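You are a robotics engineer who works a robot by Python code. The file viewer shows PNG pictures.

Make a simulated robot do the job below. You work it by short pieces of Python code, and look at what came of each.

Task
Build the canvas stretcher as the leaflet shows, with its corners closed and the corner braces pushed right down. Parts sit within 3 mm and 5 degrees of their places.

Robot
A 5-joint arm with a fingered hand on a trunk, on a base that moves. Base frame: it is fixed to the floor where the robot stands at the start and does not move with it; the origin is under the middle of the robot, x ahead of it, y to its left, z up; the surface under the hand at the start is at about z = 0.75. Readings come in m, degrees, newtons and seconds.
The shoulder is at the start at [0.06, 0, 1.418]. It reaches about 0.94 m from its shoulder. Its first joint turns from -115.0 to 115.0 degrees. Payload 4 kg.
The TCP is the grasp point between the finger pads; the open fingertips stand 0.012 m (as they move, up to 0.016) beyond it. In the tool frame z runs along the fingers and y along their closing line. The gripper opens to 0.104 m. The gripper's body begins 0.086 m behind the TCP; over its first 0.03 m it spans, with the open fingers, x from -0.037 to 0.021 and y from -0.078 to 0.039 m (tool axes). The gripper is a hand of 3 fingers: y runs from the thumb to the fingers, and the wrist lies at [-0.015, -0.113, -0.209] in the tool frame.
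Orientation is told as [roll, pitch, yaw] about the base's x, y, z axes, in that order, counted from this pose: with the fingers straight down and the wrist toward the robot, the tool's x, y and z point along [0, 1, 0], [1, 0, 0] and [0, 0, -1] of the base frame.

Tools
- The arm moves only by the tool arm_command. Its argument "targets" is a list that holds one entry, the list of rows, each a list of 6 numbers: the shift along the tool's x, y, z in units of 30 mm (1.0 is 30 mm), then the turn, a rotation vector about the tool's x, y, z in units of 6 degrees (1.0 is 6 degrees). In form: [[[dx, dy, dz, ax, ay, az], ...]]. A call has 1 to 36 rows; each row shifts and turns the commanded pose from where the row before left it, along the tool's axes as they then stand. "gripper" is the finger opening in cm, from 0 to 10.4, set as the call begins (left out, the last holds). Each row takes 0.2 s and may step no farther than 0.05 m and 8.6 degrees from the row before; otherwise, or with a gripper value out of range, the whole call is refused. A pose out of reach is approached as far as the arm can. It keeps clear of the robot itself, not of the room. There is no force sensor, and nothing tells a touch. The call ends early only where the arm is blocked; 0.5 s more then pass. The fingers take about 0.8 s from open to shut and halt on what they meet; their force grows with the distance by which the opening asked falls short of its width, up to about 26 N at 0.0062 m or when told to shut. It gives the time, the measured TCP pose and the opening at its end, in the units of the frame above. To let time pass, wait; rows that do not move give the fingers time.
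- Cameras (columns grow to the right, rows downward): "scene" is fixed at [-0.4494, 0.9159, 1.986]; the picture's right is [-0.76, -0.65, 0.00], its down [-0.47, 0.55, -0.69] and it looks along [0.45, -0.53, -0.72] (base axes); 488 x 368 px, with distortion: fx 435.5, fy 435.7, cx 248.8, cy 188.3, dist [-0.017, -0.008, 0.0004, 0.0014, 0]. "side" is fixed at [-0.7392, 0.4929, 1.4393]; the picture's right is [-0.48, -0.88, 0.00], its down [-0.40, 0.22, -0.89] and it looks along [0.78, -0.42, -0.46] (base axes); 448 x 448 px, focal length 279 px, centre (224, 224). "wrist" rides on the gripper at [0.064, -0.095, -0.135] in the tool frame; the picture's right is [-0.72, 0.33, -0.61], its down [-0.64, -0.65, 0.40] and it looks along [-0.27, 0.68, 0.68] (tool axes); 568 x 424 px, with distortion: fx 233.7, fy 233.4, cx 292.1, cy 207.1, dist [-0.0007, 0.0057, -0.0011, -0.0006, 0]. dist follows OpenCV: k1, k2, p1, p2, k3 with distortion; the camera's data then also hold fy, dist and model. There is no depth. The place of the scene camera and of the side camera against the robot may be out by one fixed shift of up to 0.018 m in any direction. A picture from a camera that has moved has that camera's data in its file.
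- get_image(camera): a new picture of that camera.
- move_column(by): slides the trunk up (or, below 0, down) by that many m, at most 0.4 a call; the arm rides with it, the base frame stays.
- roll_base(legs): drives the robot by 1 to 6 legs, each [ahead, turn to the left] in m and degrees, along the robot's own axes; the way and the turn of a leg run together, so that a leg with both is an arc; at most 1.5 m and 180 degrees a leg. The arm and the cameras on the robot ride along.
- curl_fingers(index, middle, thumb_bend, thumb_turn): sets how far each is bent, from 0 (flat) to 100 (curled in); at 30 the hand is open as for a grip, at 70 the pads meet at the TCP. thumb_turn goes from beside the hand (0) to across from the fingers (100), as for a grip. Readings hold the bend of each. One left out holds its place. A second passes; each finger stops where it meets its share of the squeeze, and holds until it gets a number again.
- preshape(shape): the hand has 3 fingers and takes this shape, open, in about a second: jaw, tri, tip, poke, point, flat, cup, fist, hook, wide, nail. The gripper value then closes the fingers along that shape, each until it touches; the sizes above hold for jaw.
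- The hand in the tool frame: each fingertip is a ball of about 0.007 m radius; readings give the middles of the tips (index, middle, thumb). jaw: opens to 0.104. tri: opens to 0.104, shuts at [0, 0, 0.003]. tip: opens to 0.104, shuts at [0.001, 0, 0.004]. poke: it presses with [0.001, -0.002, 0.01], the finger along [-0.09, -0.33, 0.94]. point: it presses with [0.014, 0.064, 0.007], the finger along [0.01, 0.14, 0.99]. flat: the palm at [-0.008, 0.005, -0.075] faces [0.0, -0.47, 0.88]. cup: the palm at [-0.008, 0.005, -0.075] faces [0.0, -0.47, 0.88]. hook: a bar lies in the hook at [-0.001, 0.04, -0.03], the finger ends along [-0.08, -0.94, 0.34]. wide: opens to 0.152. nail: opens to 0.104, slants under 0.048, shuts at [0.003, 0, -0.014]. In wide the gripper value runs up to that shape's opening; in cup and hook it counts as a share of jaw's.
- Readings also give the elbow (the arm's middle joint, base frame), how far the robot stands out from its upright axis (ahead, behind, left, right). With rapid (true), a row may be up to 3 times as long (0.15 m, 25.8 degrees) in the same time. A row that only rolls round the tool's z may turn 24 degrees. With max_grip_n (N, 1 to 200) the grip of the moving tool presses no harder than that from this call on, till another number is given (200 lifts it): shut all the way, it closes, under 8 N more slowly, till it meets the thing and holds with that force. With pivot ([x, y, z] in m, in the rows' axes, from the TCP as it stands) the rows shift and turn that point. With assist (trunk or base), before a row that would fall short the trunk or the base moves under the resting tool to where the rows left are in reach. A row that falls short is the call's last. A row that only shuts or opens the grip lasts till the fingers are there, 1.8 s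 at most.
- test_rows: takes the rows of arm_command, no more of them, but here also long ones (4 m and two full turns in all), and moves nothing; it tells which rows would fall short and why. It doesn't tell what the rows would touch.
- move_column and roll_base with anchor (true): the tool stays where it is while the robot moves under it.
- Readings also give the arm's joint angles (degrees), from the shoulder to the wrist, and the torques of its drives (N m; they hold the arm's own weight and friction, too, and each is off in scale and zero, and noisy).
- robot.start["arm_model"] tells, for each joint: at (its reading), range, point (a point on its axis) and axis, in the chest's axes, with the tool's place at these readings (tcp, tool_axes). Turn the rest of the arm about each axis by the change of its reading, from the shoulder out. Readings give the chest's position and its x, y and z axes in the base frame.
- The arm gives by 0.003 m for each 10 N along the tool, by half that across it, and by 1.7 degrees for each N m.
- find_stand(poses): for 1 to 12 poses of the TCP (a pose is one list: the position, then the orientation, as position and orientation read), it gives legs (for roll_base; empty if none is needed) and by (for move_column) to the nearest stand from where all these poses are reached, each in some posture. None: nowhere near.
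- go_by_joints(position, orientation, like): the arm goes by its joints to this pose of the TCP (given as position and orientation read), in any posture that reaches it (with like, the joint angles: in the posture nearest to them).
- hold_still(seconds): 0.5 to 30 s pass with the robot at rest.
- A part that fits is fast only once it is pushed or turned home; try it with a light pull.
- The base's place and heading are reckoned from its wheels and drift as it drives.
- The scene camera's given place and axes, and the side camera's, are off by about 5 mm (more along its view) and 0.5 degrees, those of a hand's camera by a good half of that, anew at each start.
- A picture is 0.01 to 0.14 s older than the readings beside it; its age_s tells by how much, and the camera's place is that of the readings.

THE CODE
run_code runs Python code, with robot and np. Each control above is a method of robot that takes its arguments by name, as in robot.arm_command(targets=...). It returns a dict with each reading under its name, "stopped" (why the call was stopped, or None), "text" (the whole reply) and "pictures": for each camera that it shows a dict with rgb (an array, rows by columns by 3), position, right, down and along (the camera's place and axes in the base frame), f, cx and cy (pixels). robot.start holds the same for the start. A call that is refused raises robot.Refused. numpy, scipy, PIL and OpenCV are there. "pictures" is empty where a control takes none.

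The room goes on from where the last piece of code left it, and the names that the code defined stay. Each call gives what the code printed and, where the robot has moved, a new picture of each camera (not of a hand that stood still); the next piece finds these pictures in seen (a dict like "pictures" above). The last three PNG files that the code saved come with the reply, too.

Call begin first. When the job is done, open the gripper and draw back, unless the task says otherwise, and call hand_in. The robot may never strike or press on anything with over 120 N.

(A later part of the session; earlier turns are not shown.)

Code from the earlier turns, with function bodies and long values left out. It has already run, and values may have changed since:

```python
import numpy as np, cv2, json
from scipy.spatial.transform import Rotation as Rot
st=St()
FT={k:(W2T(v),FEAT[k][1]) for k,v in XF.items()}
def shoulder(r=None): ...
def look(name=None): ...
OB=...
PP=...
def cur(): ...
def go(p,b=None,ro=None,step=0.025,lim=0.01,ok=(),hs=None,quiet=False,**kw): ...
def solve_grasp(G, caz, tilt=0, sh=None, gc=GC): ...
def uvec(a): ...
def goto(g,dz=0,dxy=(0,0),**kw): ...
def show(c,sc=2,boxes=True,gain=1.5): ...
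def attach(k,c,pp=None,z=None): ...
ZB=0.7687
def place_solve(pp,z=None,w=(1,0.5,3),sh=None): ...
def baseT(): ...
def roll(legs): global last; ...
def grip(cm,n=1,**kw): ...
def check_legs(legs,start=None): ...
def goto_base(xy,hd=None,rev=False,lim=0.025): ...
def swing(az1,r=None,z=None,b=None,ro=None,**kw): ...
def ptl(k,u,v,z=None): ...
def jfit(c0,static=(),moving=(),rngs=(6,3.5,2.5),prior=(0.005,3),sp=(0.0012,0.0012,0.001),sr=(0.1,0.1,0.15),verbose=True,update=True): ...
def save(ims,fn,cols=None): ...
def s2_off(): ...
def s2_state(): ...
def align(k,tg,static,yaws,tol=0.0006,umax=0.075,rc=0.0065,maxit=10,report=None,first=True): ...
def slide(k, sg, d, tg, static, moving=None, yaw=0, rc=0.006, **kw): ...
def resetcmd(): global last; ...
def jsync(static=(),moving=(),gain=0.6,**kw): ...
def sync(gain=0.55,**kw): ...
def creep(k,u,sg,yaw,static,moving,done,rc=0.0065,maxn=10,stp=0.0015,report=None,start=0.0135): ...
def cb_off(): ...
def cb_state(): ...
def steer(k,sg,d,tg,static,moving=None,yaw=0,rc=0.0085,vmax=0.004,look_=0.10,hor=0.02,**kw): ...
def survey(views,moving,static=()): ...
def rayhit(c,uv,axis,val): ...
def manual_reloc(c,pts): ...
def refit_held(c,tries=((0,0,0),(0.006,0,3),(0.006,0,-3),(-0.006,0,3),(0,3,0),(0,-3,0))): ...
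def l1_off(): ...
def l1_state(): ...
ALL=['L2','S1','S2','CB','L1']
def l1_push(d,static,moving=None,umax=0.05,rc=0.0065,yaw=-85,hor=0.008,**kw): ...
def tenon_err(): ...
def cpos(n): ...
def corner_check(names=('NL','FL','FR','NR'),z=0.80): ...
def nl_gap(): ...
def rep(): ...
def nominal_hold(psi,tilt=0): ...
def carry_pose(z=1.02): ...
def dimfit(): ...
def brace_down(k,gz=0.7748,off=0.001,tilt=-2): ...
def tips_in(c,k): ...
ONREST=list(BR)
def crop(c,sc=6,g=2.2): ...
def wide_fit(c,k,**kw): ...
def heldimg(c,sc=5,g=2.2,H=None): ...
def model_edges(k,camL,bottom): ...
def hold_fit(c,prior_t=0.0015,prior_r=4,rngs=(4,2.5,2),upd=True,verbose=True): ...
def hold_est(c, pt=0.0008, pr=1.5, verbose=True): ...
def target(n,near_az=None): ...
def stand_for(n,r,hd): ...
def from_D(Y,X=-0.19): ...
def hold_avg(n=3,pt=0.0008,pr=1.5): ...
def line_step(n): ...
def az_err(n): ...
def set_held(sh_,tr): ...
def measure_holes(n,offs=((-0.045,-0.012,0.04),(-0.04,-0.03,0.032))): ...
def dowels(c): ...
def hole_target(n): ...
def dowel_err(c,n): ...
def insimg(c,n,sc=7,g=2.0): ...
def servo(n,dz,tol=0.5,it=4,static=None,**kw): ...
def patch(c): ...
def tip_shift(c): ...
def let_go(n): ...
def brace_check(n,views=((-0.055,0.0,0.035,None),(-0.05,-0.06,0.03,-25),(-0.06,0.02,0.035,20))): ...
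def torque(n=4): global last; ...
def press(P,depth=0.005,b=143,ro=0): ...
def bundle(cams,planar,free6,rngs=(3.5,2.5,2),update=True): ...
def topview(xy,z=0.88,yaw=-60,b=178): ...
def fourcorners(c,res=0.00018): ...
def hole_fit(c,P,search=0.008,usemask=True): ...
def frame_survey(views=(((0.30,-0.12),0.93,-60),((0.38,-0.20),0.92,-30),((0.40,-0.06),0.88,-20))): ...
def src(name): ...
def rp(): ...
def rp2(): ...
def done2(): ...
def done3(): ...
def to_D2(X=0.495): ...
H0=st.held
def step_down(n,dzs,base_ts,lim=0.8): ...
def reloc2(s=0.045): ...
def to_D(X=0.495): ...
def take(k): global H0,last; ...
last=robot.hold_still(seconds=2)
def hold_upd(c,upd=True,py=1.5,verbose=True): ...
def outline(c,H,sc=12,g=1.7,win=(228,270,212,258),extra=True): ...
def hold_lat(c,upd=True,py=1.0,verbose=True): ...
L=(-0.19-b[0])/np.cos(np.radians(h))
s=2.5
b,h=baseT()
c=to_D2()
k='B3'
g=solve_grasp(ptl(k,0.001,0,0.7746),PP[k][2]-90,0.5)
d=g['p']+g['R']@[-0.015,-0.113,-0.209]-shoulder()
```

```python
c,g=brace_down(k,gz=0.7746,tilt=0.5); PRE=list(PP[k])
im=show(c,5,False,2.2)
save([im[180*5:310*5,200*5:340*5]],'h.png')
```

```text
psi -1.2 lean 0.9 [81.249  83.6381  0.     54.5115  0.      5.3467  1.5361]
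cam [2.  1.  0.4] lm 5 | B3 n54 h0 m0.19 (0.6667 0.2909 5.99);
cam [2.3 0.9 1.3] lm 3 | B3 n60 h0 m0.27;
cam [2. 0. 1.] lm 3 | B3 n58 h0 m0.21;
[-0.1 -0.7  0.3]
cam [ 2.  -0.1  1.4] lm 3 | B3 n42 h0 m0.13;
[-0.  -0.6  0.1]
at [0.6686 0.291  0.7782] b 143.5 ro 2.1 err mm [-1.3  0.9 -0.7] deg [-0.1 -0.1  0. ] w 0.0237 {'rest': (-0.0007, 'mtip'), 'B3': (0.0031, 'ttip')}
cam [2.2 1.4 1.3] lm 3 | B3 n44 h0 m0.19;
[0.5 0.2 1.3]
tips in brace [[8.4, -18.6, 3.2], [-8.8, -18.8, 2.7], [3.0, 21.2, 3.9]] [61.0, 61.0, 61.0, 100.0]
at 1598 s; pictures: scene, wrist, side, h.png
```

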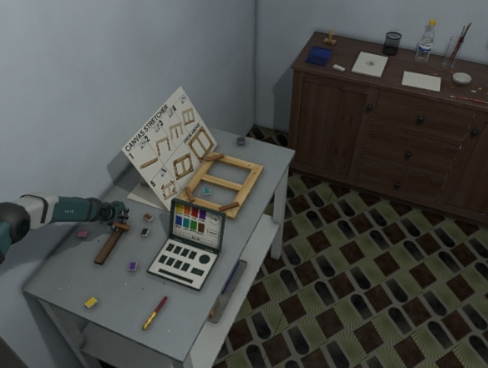

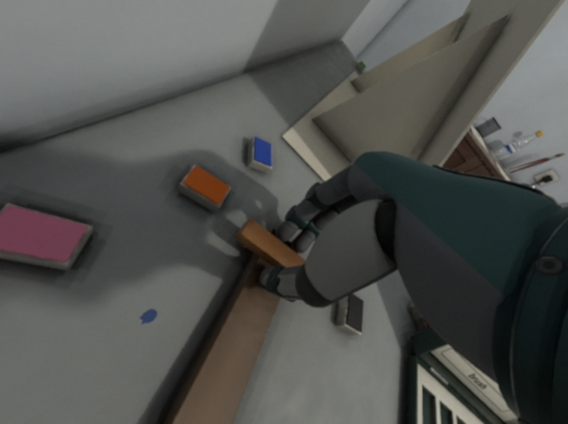

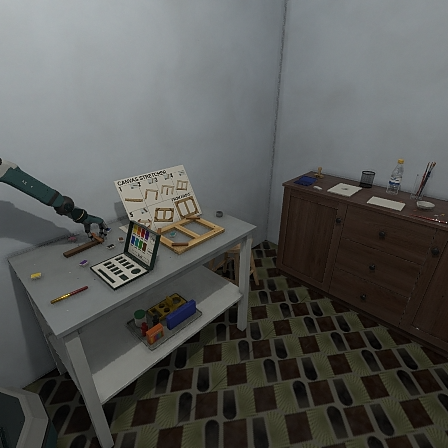

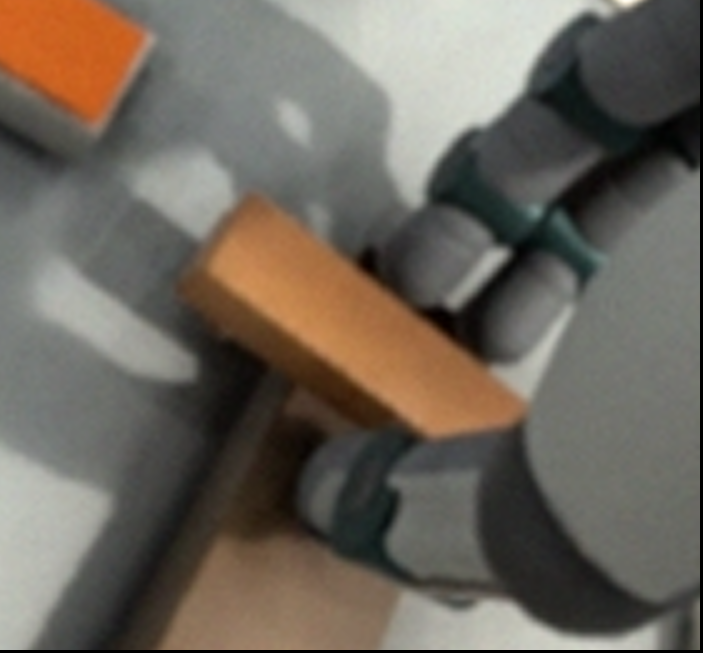

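```python
goto(g,-0.0002,step=0.003,lim=-0.003); c=jsync([k],rngs=(4,2.5,2)); print(np.round(c['err'],1)); tips_in(c,k)
def take(k):
    global H0,last,CG
    others=[b for b in ONREST if b!=k]
    r=grip(0.5,max_grip_n=10); last=robot.hold_still(seconds=0.6); print(last['gripper_width'],last['bend'])
    c=jsync(others,rngs=(4,2.5,2)); CG=c
    F=wide_fit(c,k); attach(k,c); H0=st.held; tips_in(c,k)
    print(np.round(H0[1]*1000,2),np.round(Rot.from_matrix(H0[2]).as_euler('xyz',degrees=True),1)); i0=outline(c,H0)
    ONREST.remove(k); p0=st.cmd[0].copy()
    go(p0+[0,0,0.012],step=0.004,lim=-0.02,quiet=True); c=jsync(others,rngs=(4,2.5,2)); i1=outline(c,H0)
    go(p0+[0,0,0.04],step=0.008,lim=-0.02,quiet=True); c=jsync(others,rngs=(4,2.5,2)); i2=outline(c,H0)
    go([0.64,0.57,0.84],quiet=True); c=look(); i3=outline(c,H0); hold_lat(c,False); print(last['gripper_width'])
    return [i0,i1,i2,i3],c
ims,c=take('B3'); save(ims,'h.png',2)
```

```text
at [0.6686 0.291  0.778 ] b 143.5 ro 2.1 err mm [-1.4  1.4 -0.6] deg [-0.1 -0.1  0. ] w 0.024 {'rest': (-0.0009, 'mtip'), 'B3': (0.0033, 'mtip')}
cam [2.2 1.1 1.3] lm 3 | B3 n44 h0 m0.19;
[0.4 0.5 1.4]
tips in brace [[8.3, -18.3, 3.1], [-8.8, -18.5, 2.6], [2.9, 21.5, 3.7]] [61.0, 61.0, 61.0, 100.0]
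0.0136 [67.0, 68.0, 64.0, 100.0]
cam [1.7 0.2 0.6] lm 3 |
B3 [0.6665 0.2933 0.7727] ang -1.52 tilt [-0.  0.] n 53 0 med 0.15 sd [0.13 0.2  0.01 0.   0.   0.45]
tips in brace [[9.5, -12.1, 3.3], [-6.9, -13.1, 2.3], [-0.5, 14.1, 3.4]] [67.0, 68.0, 64.0, 100.0]
[-2.33 -1.49  5.64] [179.3  -1.1   7.6]
cam [1.5 1.3 0.3] lm 3 |
cam [ 2.1 -0.5  1.4] lm 4 |
   in hand: across 0.08 twist 0.50 shrink 0.29 n 40
0.0131
at 1605 s; pictures: scene, wrist, side, h.png
```

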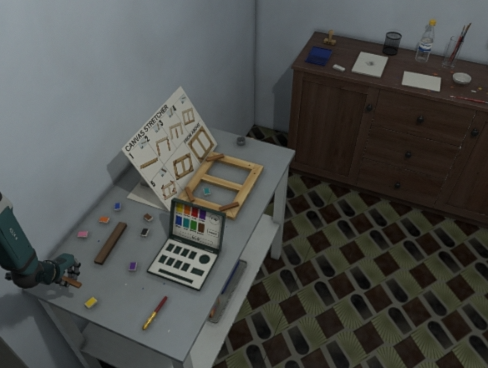

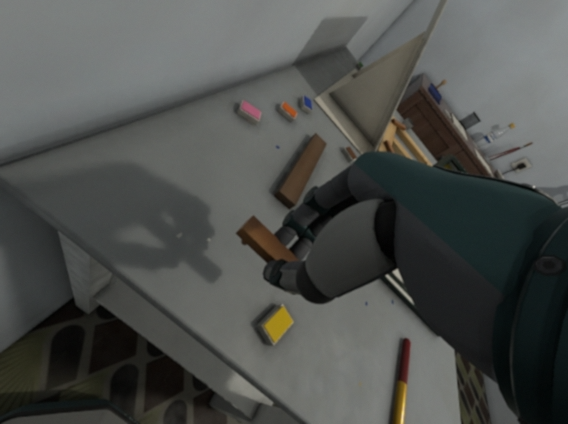

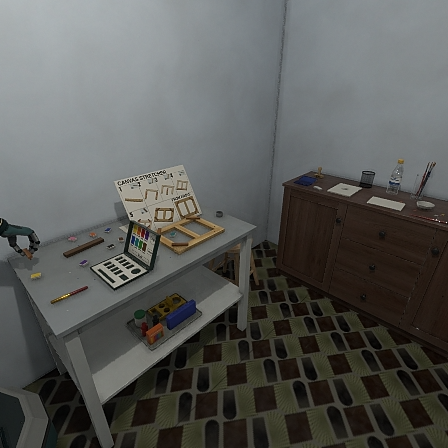

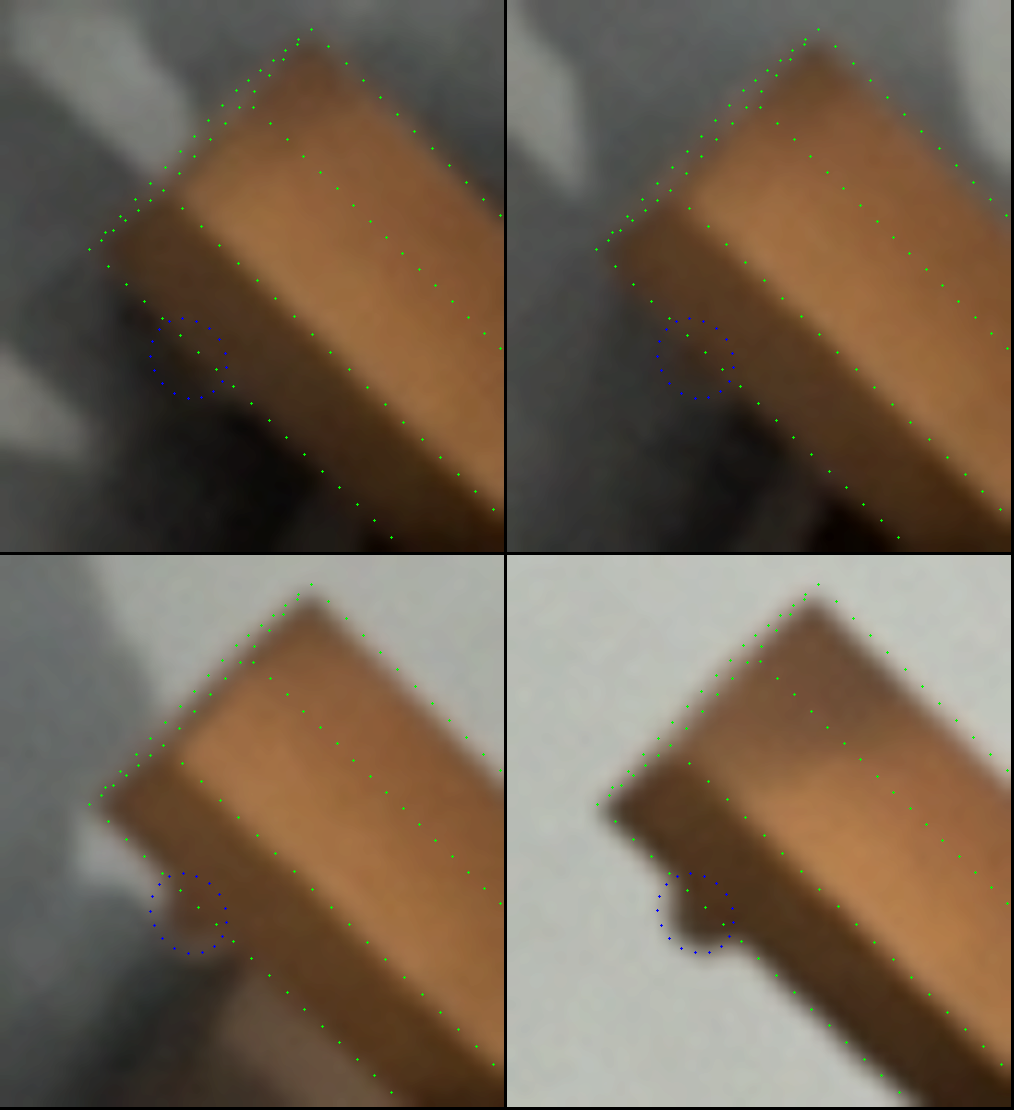

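```python
set_held([-0.4,0.05,0],[0,0,0.4]); n='NR'; t=target(n); print(t[3],t[4],t[2])
for r in(0.40,0.42,0.44):
    for hd in(0,-20): print(r,hd,stand_for(n,r,hd))
p,b_,ro=cur(); go([p[0]-0.02,p[1],max(p[2],0.88)],quiet=True); swing(-86,0.47,1.02,145,0,quiet=True)
goto_base((-0.19,1.0),None,True); resetcmd(); swing(baseT()[1],0.45,1.02,quiet=True); print('w',last['gripper_width'])
goto_base((-0.19,-0.50),0,True) if False else None
goto_base((-0.19,0.25),None,True); resetcmd(); swing(10,0.50,1.02,148,0,quiet=True); c=reloc2(); print(baseT())
save([show(c,2)],'v.png')
```

```text
54.82238488889404 143.51677315858194 [ 0.2929 -0.2703  0.9894]
0.4 0 [ 0.0025 -0.5972]
0.4 -20 [ 0.0061 -0.5767]
0.42 0 [-0.009  -0.6136]
0.42 -20 [-0.0054 -0.5931]
0.44 0 [-0.0206 -0.6299]
0.44 -20 [-0.0169 -0.6094]
plan [[0.0, 1.169], [-0.685, 0.0]] ({'base-wall': 0.046}, array([-0.19,  1.  ]), np.float64(0.1))
base [-0.173  1.009] -1.0
reset None [ 0.1 -0.9  0.6] [0. 0. 0.]
w 0.0118
plan [[0.0, 89.745], [-0.76, 0.0]] ({}, array([-0.19,  0.25]), np.float64(88.7))
base [-0.173  1.01 ] 87.7
base [-0.2    0.278] 86.9
reset None [0.  0.1 0. ] [0. 0. 0.]
reloc [-10.6   2.5   0.4] [-0.07 -0.03 -0.12] 11 0.15
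reloc [-0.1 -0.6  1. ] [ 0.   -0.03  0.03] 10 0.13
reset None [0.5 0.3 0.9] [0. 0. 0.]
(array([-0.2103,  0.2798]), np.float64(86.85827601360457))
at 1639 s; pictures: scene, wrist, side, v.png
```

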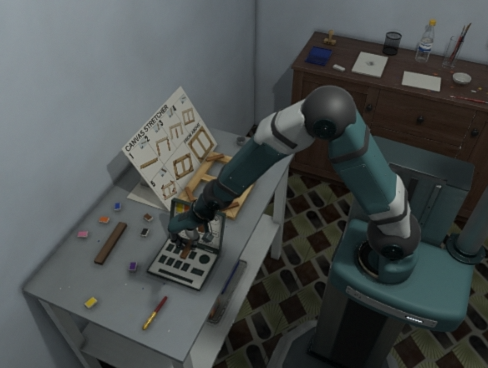

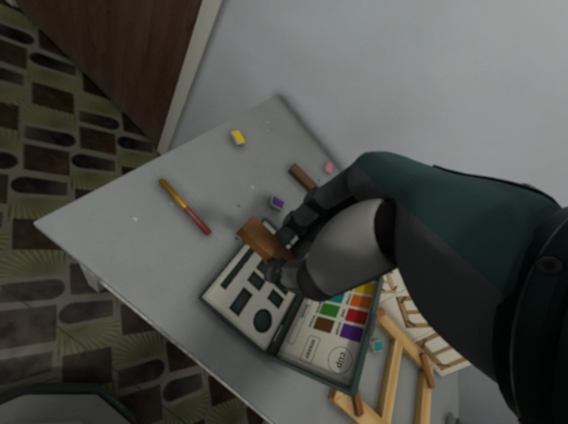

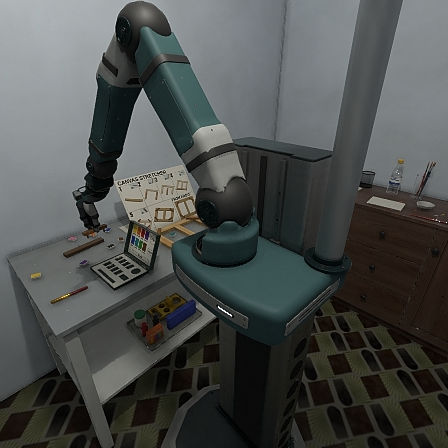

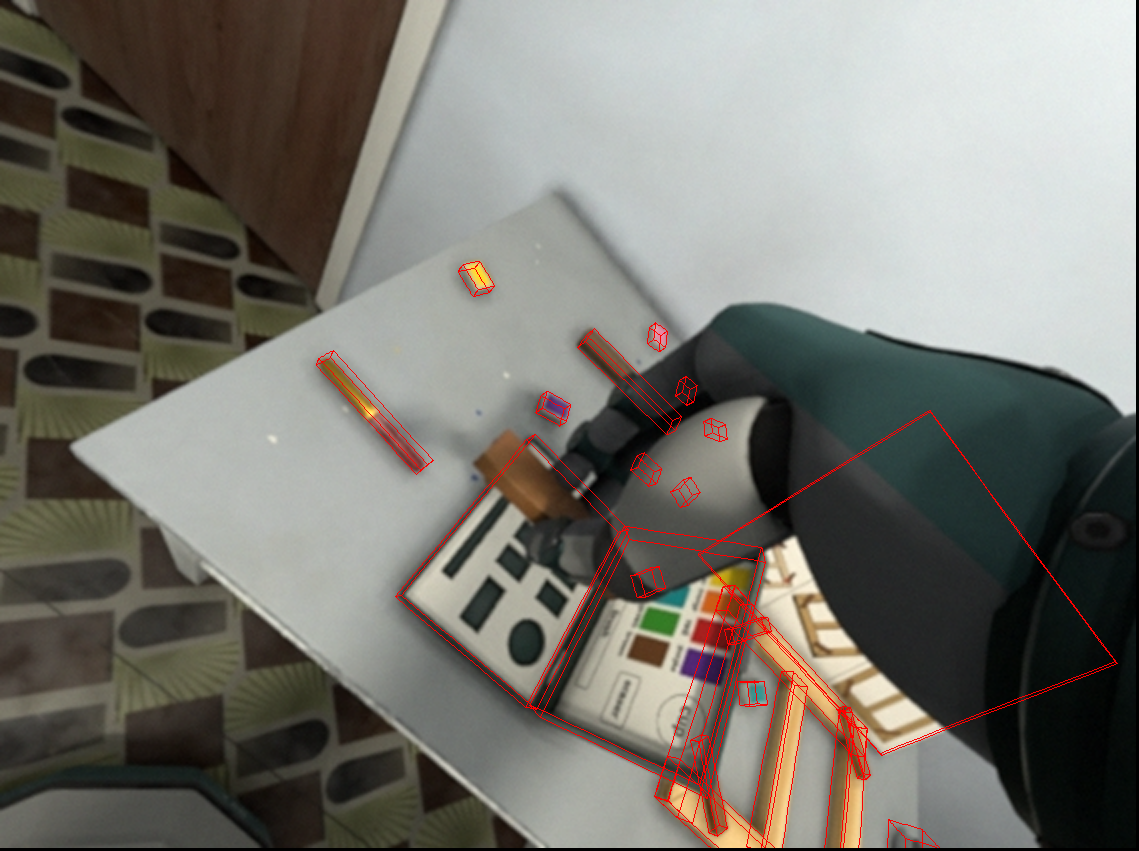

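```python
swing(85,0.45,1.02,145,0,quiet=True)
goto_base((-0.19,-0.525),20,True); resetcmd(); swing(38,0.52,1.02,148,0,quiet=True); c=reloc2(); print(baseT())
b=stand_for(n,0.425,-20); print(b)
swing(60,0.47,1.02,148,0,quiet=True)
goto_base(b,None,False); resetcmd(); swing(50,0.50,1.0,146,0,quiet=True); c=reloc2(0.02); print(baseT(),line_step(n),az_err(n))
hold_lat(c,False)
save([show(c,2)],'v.png'); save([outline(c,st.held)],'h.png')
```

```text
plan [[0.0, 4.604], [-0.805, 0.0], [0.0, -71.462]] ({}, array([-0.19 , -0.525]), np.float64(20.0))
base [-0.21  0.28] 91.4
base [-0.186 -0.533] 92.3
base [-0.186 -0.533] 19.7
reset None [ 0.4  0.2 -0.6] [0. 0. 0.]
reloc [-3.   8.3  0. ] [ 0.02 -0.04  1.06] 19 0.13
reloc [-0.  -0.1  0.2] [ 0.03 -0.02  0.  ] 18 0.11
reset None [-0.1  0.  -0.1] [0. 0. 0.]
(array([-0.1826, -0.5329]), np.float64(20.82716267507996))
[-0.0083 -0.5972]
plan [[0.0, -41.108], [0.186, 0.0]] ({}, array([-0.008, -0.597]), np.float64(-20.3))
base [-0.183 -0.533] -19.9
base [-0.007 -0.597] -19.9
reset None [-0.1  0.   0. ] [0. 0. 0.]
reloc [-3.3  4.5 -0.3] [-0.08 -0.03  0.38] 19 0.18
reloc [ 0.1 -0.1 -0.3] [-0.08 -0.04  0.02] 19 0.15
reset None [-0.8  0.4  0. ] [0. 0. 0.]
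(array([-0.007, -0.595]), np.float64(-19.478920267861895)) 0.00031196951335111026 (np.float64(-0.04078206592043898), np.float64(0.4219447924872752))
   in hand: across -0.62 twist 0.58 shrink 0.24 n 36
at 1672 s; pictures: scene, wrist, side, v.png, h.png
```

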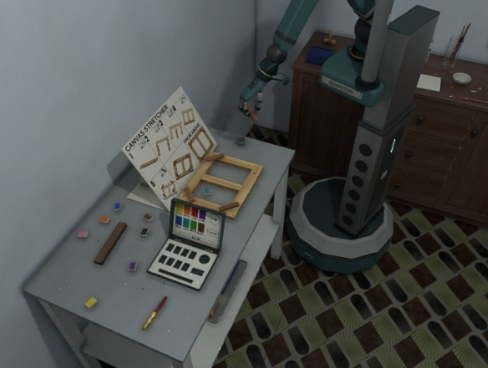

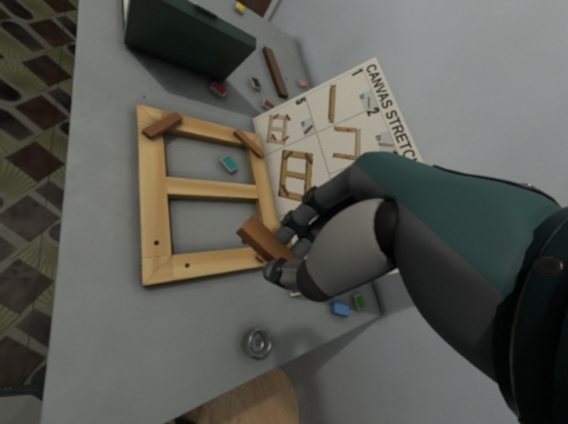

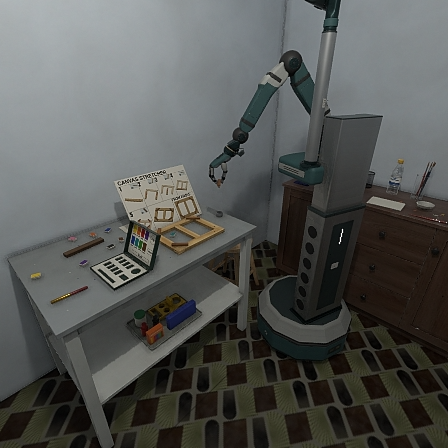

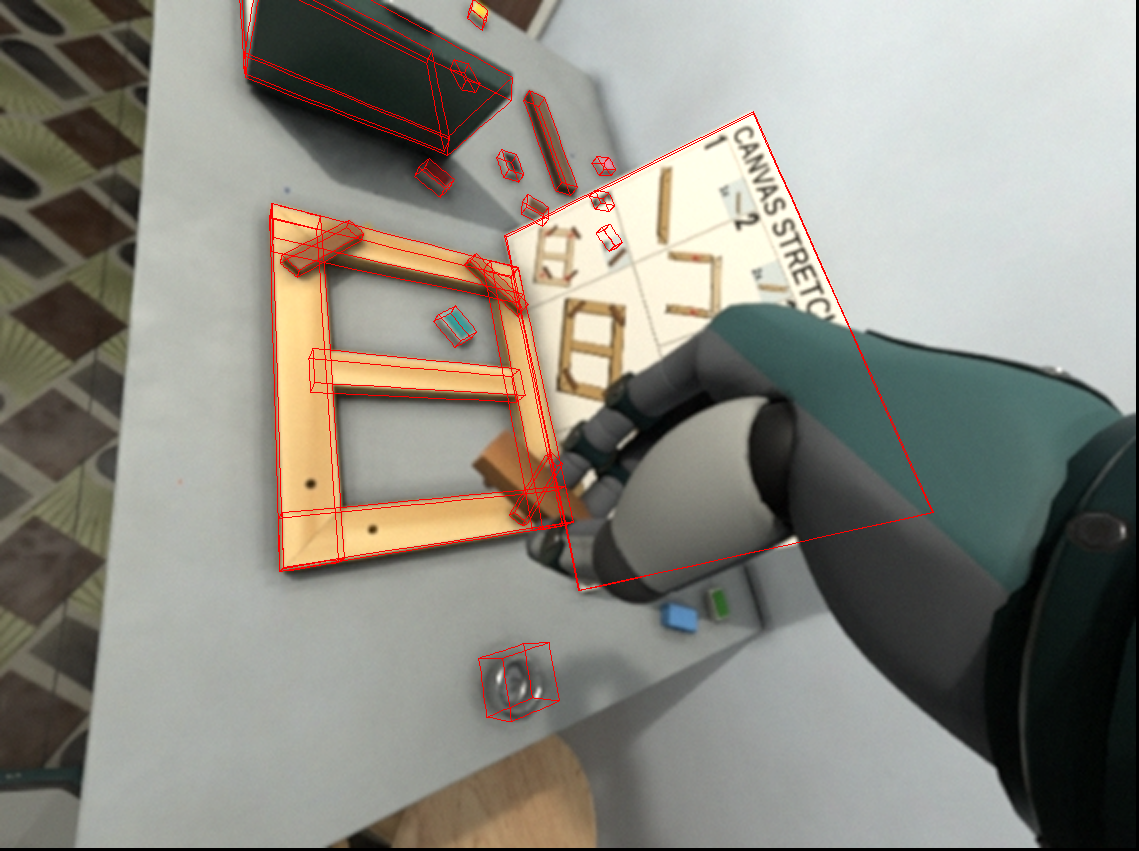

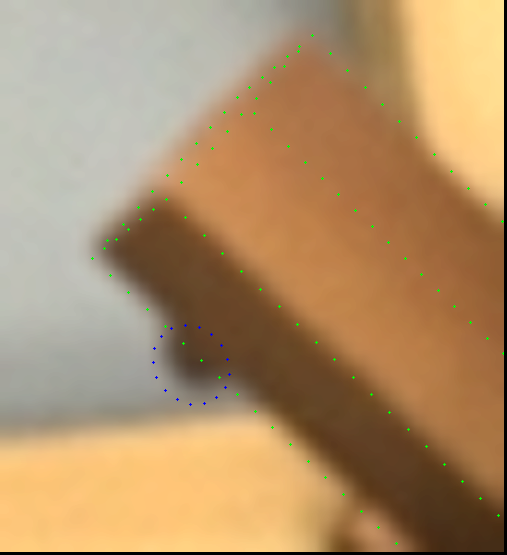

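```python
set_held([-0.1,-0.3,0],[0,0,0.7])
t=target(n); g=place_solve(t[5],ZB+0.005,(1,1,2)); print(g['b'],g['ro'],g['az'],g['err'],g['q'])
d=-0.045*uvec(t[3]+90)-0.012*uvec(t[3])
goto(g,0.10,d[:2],quiet=True); c=jsync(['CB'],['L1','S2','L2','S1'],update=False)
c=measure_holes(n,((-0.05,-0.012,0.04),(-0.06,-0.02,0.035)))
hold_lat(c,False); i0=outline(c,st.held)
goto(g,0.04,quiet=True,lim=0.004); c=jsync(ALL,verbose=False); hold_lat(c,False)
c=servo(n,0.026); i1=outline(c,st.held); hold_lat(c,False); i2=insimg(c,n)
save([i0,i1,i2],'h.png',3)
```

```text
143.51612221071113 2.2036050097466346 54.746144774282115 [ 0.0222 -0.1448  0.0248] [-74.2251  65.7283   0.     104.5534   0.     -26.7656   2.2036]
cam [ 0.5  1.7 -0.6] lm 23 | CB n94 h0 m0.15; L1 n144 h1 m0.11 (0.3252 -0.0595 -89.55); S2 n107 h0 m0.21 (0.4269 0.0731 -179.80); L2 n84 h0 m0.31 (0.5277 -0.0534 89.55); S1 n55 h1 m0.21 (0.4286 -0.1905 0.40);
cam [0.3 1.5 0.4] lm 25 | L2 n81 h0 m0.54; S1 n36 h1 m0.34; S2 n103 h0 m0.20; CB n94 h0 m0.14; L1 n143 h1 m0.22;
L1 S1 holes [ 0.3258 -0.1537] [ 0.3646 -0.191 ] d [-38.34  37.62] dist 53.72
cam [0.6 1.4 0.2] lm 27 | L2 n89 h0 m0.47; S1 n48 h1 m0.27; S2 n91 h0 m0.21; CB n93 h0 m0.15; L1 n135 h1 m0.23;
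L1 S1 holes [ 0.3259 -0.1538] [ 0.3646 -0.1909] d [-38.27  37.6 ] dist 53.65
vs model [[-0.06, -0.06], [0.07, -0.09]]
   in hand: across -0.22 twist -0.04 shrink 0.28 n 37
   in hand: across -0.17 twist -0.15 shrink 0.29 n 37
dowel tips - holes mm [[1.1, 0.6, 12.8], [0.9, 0.3, 12.7]]
dowel tips - holes mm [[0.8, 0.7, 12.6], [0.6, 0.4, 12.4]]
dowel tips - holes mm [[-0.3, 0.4, 12.2], [-0.5, 0.2, 12.0]]
   in hand: across -0.56 twist 0.44 shrink 0.24 n 37
at 1679 s; pictures: scene, wrist, side, h.png
```

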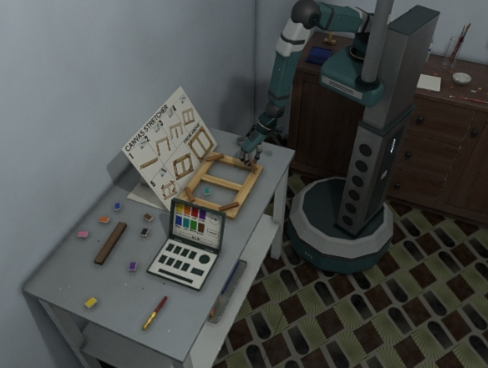

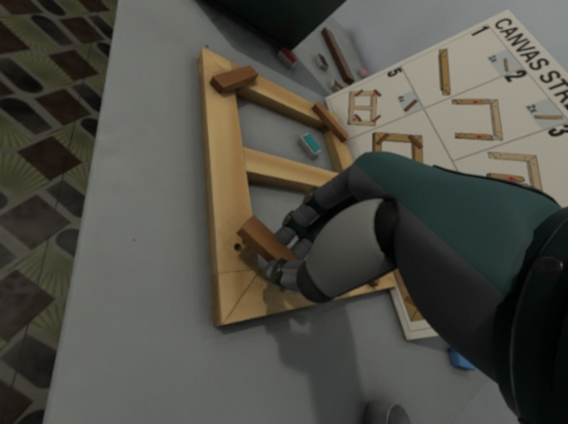

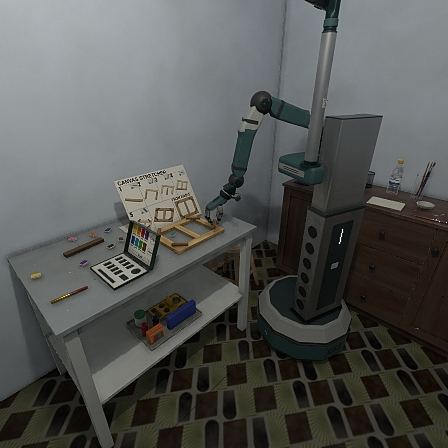

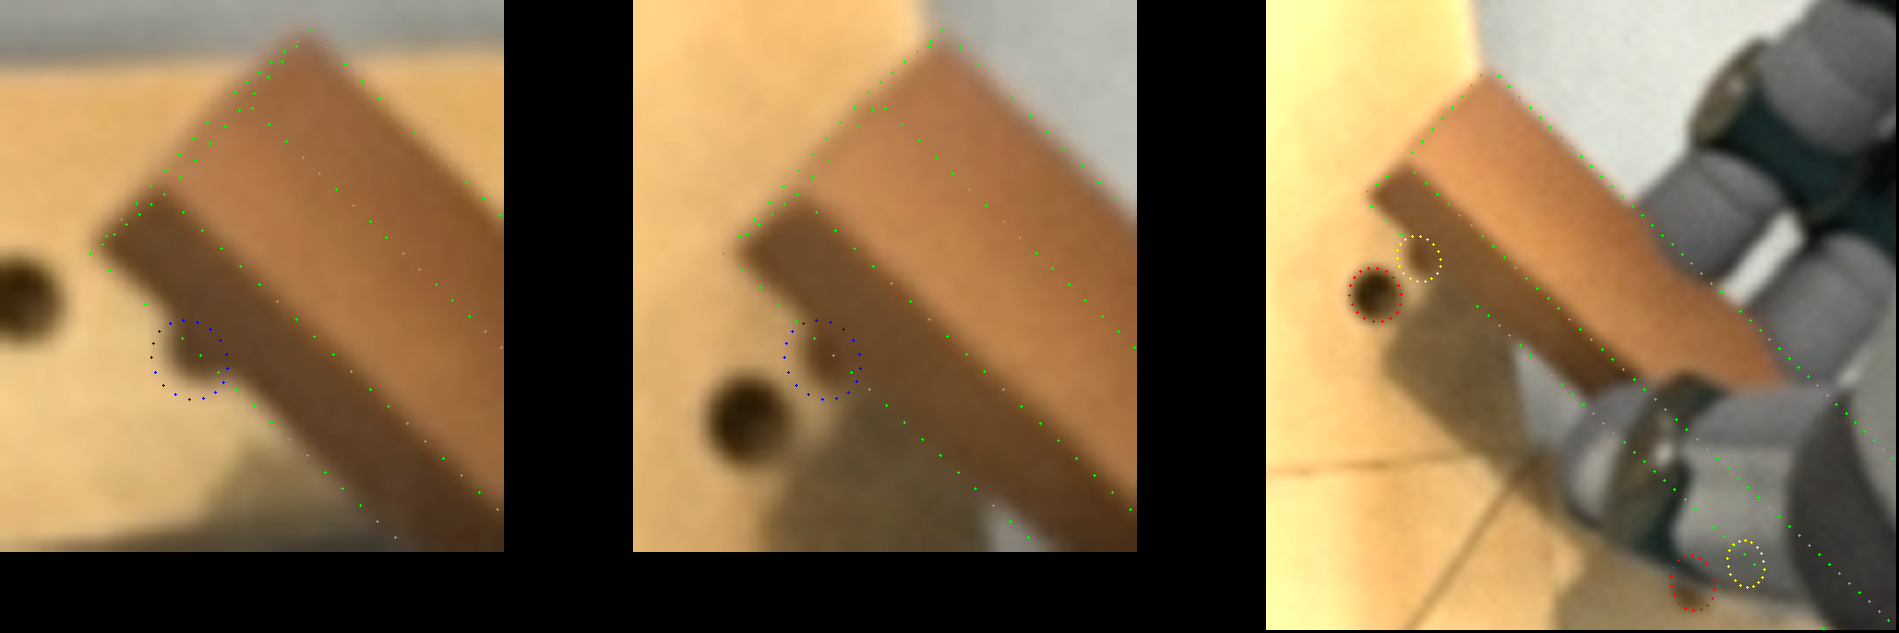

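```python
set_held([-0.4,-0.75,0],[0,0,0.9])
c=servo(n,0.0175,tol=0.45,static=['L1','CB','S2']); hold_lat(c,False); base_ts=tip_shift(c); print(base_ts); ims=[insimg(c,n)]
c,im2=step_down(n,(0.0155,0.0135,0.0115),base_ts); hold_lat(c,False)
save(ims+im2,'h.png',2)
```

```text
dowel tips - holes mm [[0.2, -0.7, 3.8], [0.2, -0.8, 3.7]]
dowel tips - holes mm [[-0.2, 0.7, 3.3], [-0.2, 0.6, 3.2]]
dowel tips - holes mm [[-0.7, -0.4, 4.1], [-0.8, -0.5, 4.0]]
dowel tips - holes mm [[-0.5, -0.1, 3.7], [-0.6, -0.3, 3.6]]
   in hand: across -0.12 twist -0.02 shrink 0.26 n 37
[-1.18 -1.33]
dowel tips - holes mm [[0.1, 0.7, 0.6], [0.0, 0.5, 0.4]]
  dz 15.5 shift [-1.17 -1.4 ] w 0.0119
dowel tips - holes mm [[0.3, 1.1, -1.0], [0.2, 0.9, -1.1]]
  dz 13.5 shift [-1.24 -1.42] w 0.0119
dowel tips - holes mm [[-0.3, 1.0, -2.0], [-0.4, 0.9, -2.1]]
  dz 11.5 shift [-1.45 -1.14] w 0.0119
   in hand: across 0.12 twist 0.15 shrink 0.14 n 38
at 1684 s; pictures: scene, wrist, side, h.png
```

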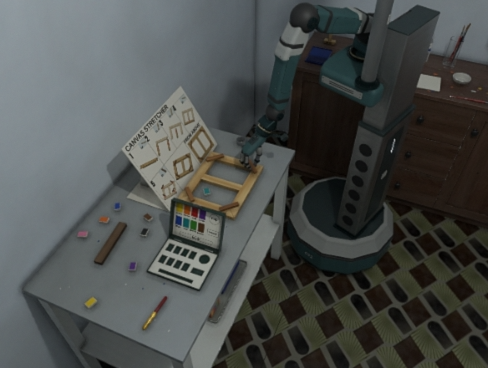

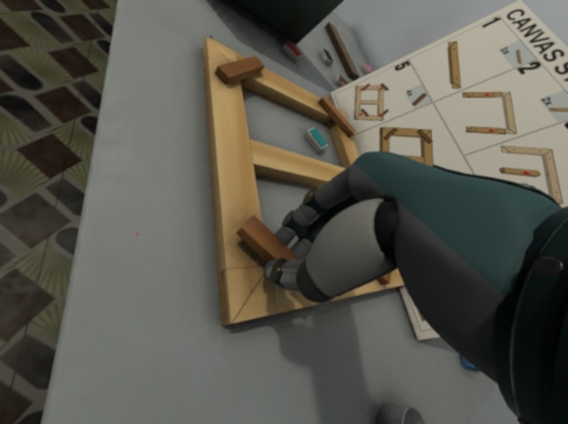

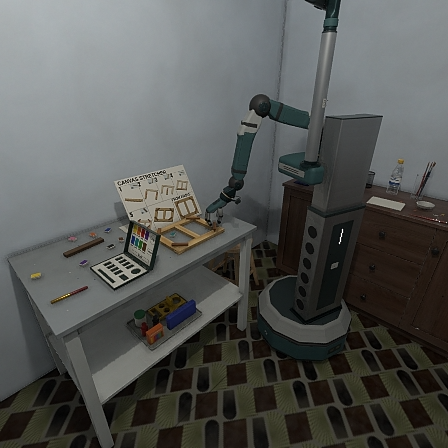

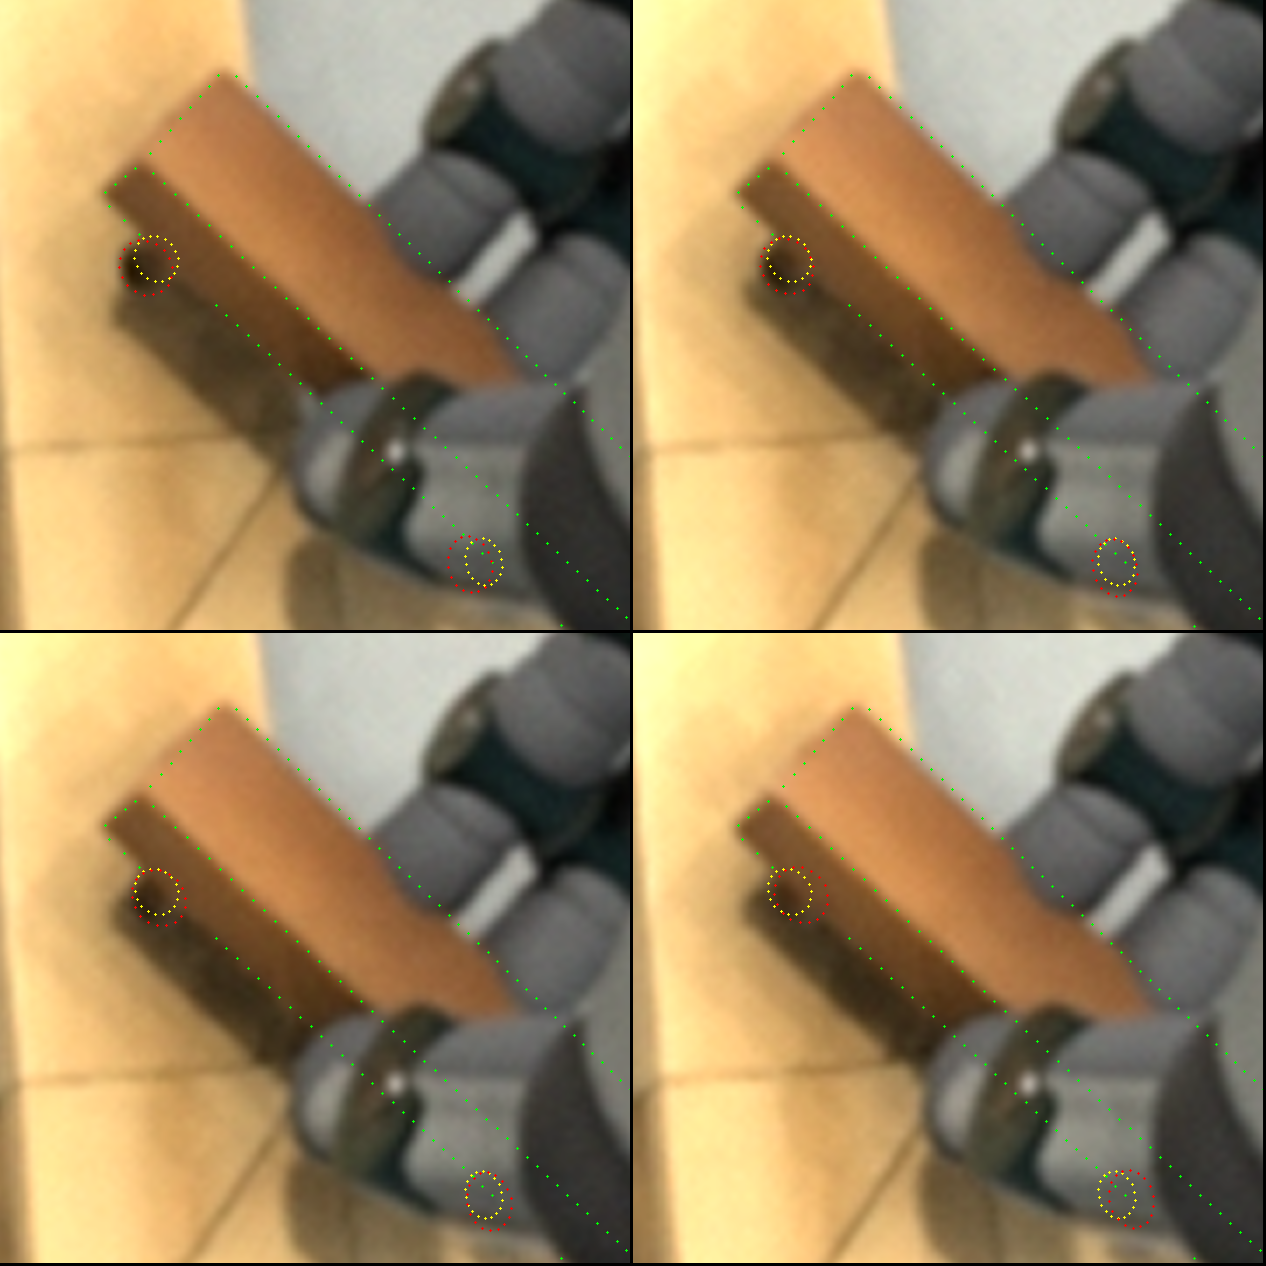

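```python
c,im2=step_down(n,(0.0095,0.0075,0.0055,0.0035),tip_shift(c),1.0); hold_lat(c,False)
c=jfit(look(),['CB','S2'],['L1','S1'],update=False)
save(im2,'h.png',2)
```

```text
dowel tips - holes mm [[0.5, 0.4, -4.6], [0.4, 0.2, -4.7]]
  dz 9.5 shift [-1.57 -1.31] w 0.0119
dowel tips - holes mm [[0.5, 0.5, -7.1], [0.4, 0.3, -7.2]]
  dz 7.5 shift [-1.41 -1.5 ] w 0.0119
dowel tips - holes mm [[0.4, -0.1, -8.2], [0.2, -0.3, -8.3]]
  dz 5.5 shift [-1.17 -1.92] w 0.0114
dowel tips - holes mm [[0.6, 0.3, -11.0], [0.5, 0.0, -11.1]]
  dz 3.5 shift [-1.31 -1.58] w 0.0114
   in hand: across -0.16 twist -0.28 shrink 0.39 n 28
cam [ 1.   1.1 -0.5] lm 20 | CB n59 h0 m0.10; S2 n104 h0 m0.23; L1 n130 h0 m0.08 (0.3246 -0.0584 -89.81); S1 n26 h0 m0.05 (0.4278 -0.1907 0.61);
at 1686 s; pictures: scene, wrist, side, h.png
```

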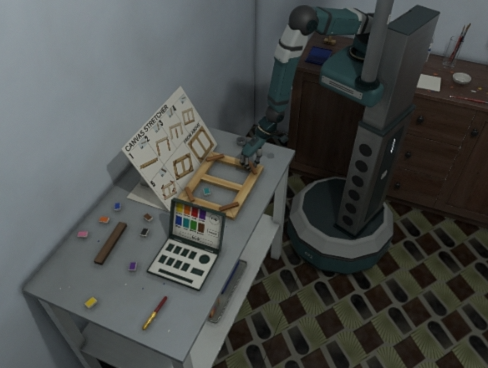

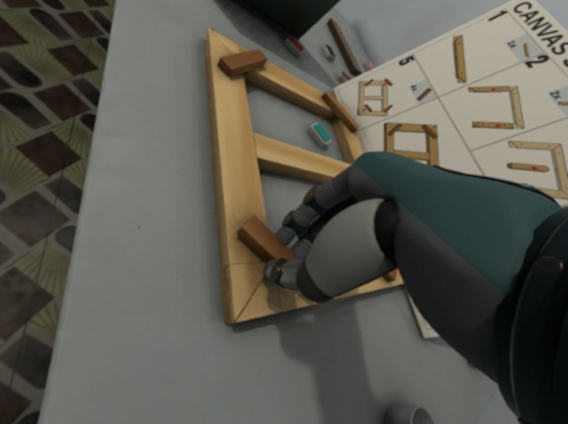

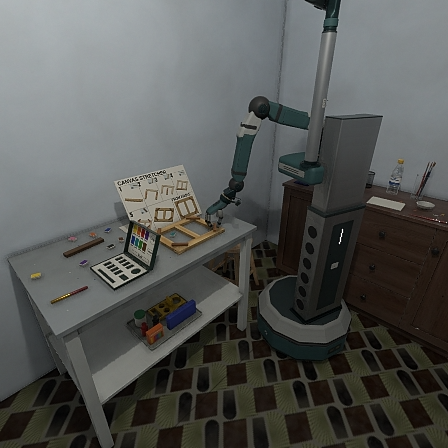

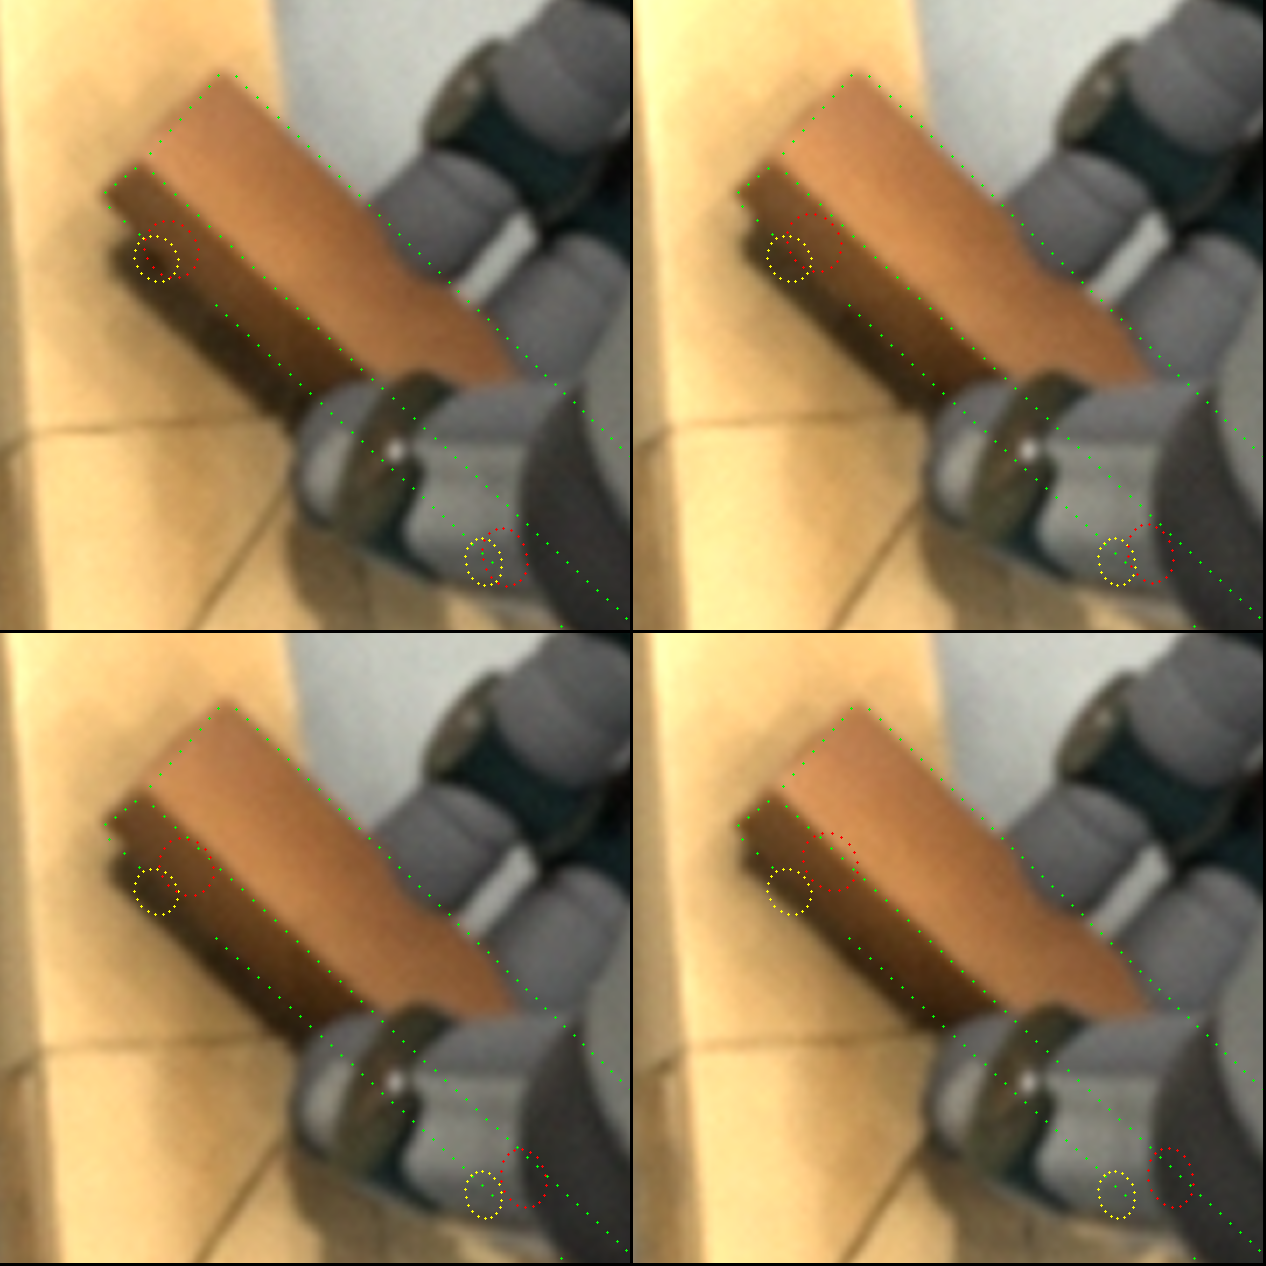

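```python
c,im2=step_down(n,(0.0015,),tip_shift(c),1.5)
let_go(n)
F,ims,cs=brace_check(n,views=((-0.055,0.0,0.035,None),(-0.06,-0.04,0.03,-18),(-0.06,0.02,0.035,20),(-0.09,-0.02,0.04,0)))
out,cs2=bundle(cs,ALL,['B3'],update=False)
save(ims,'h.png',2)
```

```text
dowel tips - holes mm [[0.2, 0.5, -13.5], [0.1, 0.3, -13.6]]
  dz 1.5 shift [-1.4  -1.27] w 0.0114
B3 [ 0.3444 -0.1728  0.7745] ang 135.33 tilt [-0.81  0.17] n 572 0 med 0.21 sd [0.05 0.06 0.07 0.26 0.19 0.12]
  gap under end +1: 0.38 mm
  gap under end -1: 1.14 mm
B3 [ 0.3443 -0.1728  0.7738] ang 135.79 gaps mm [0.05, 0.24] roll -0.0
at 1696 s; pictures: scene, wrist, side, h.png
```

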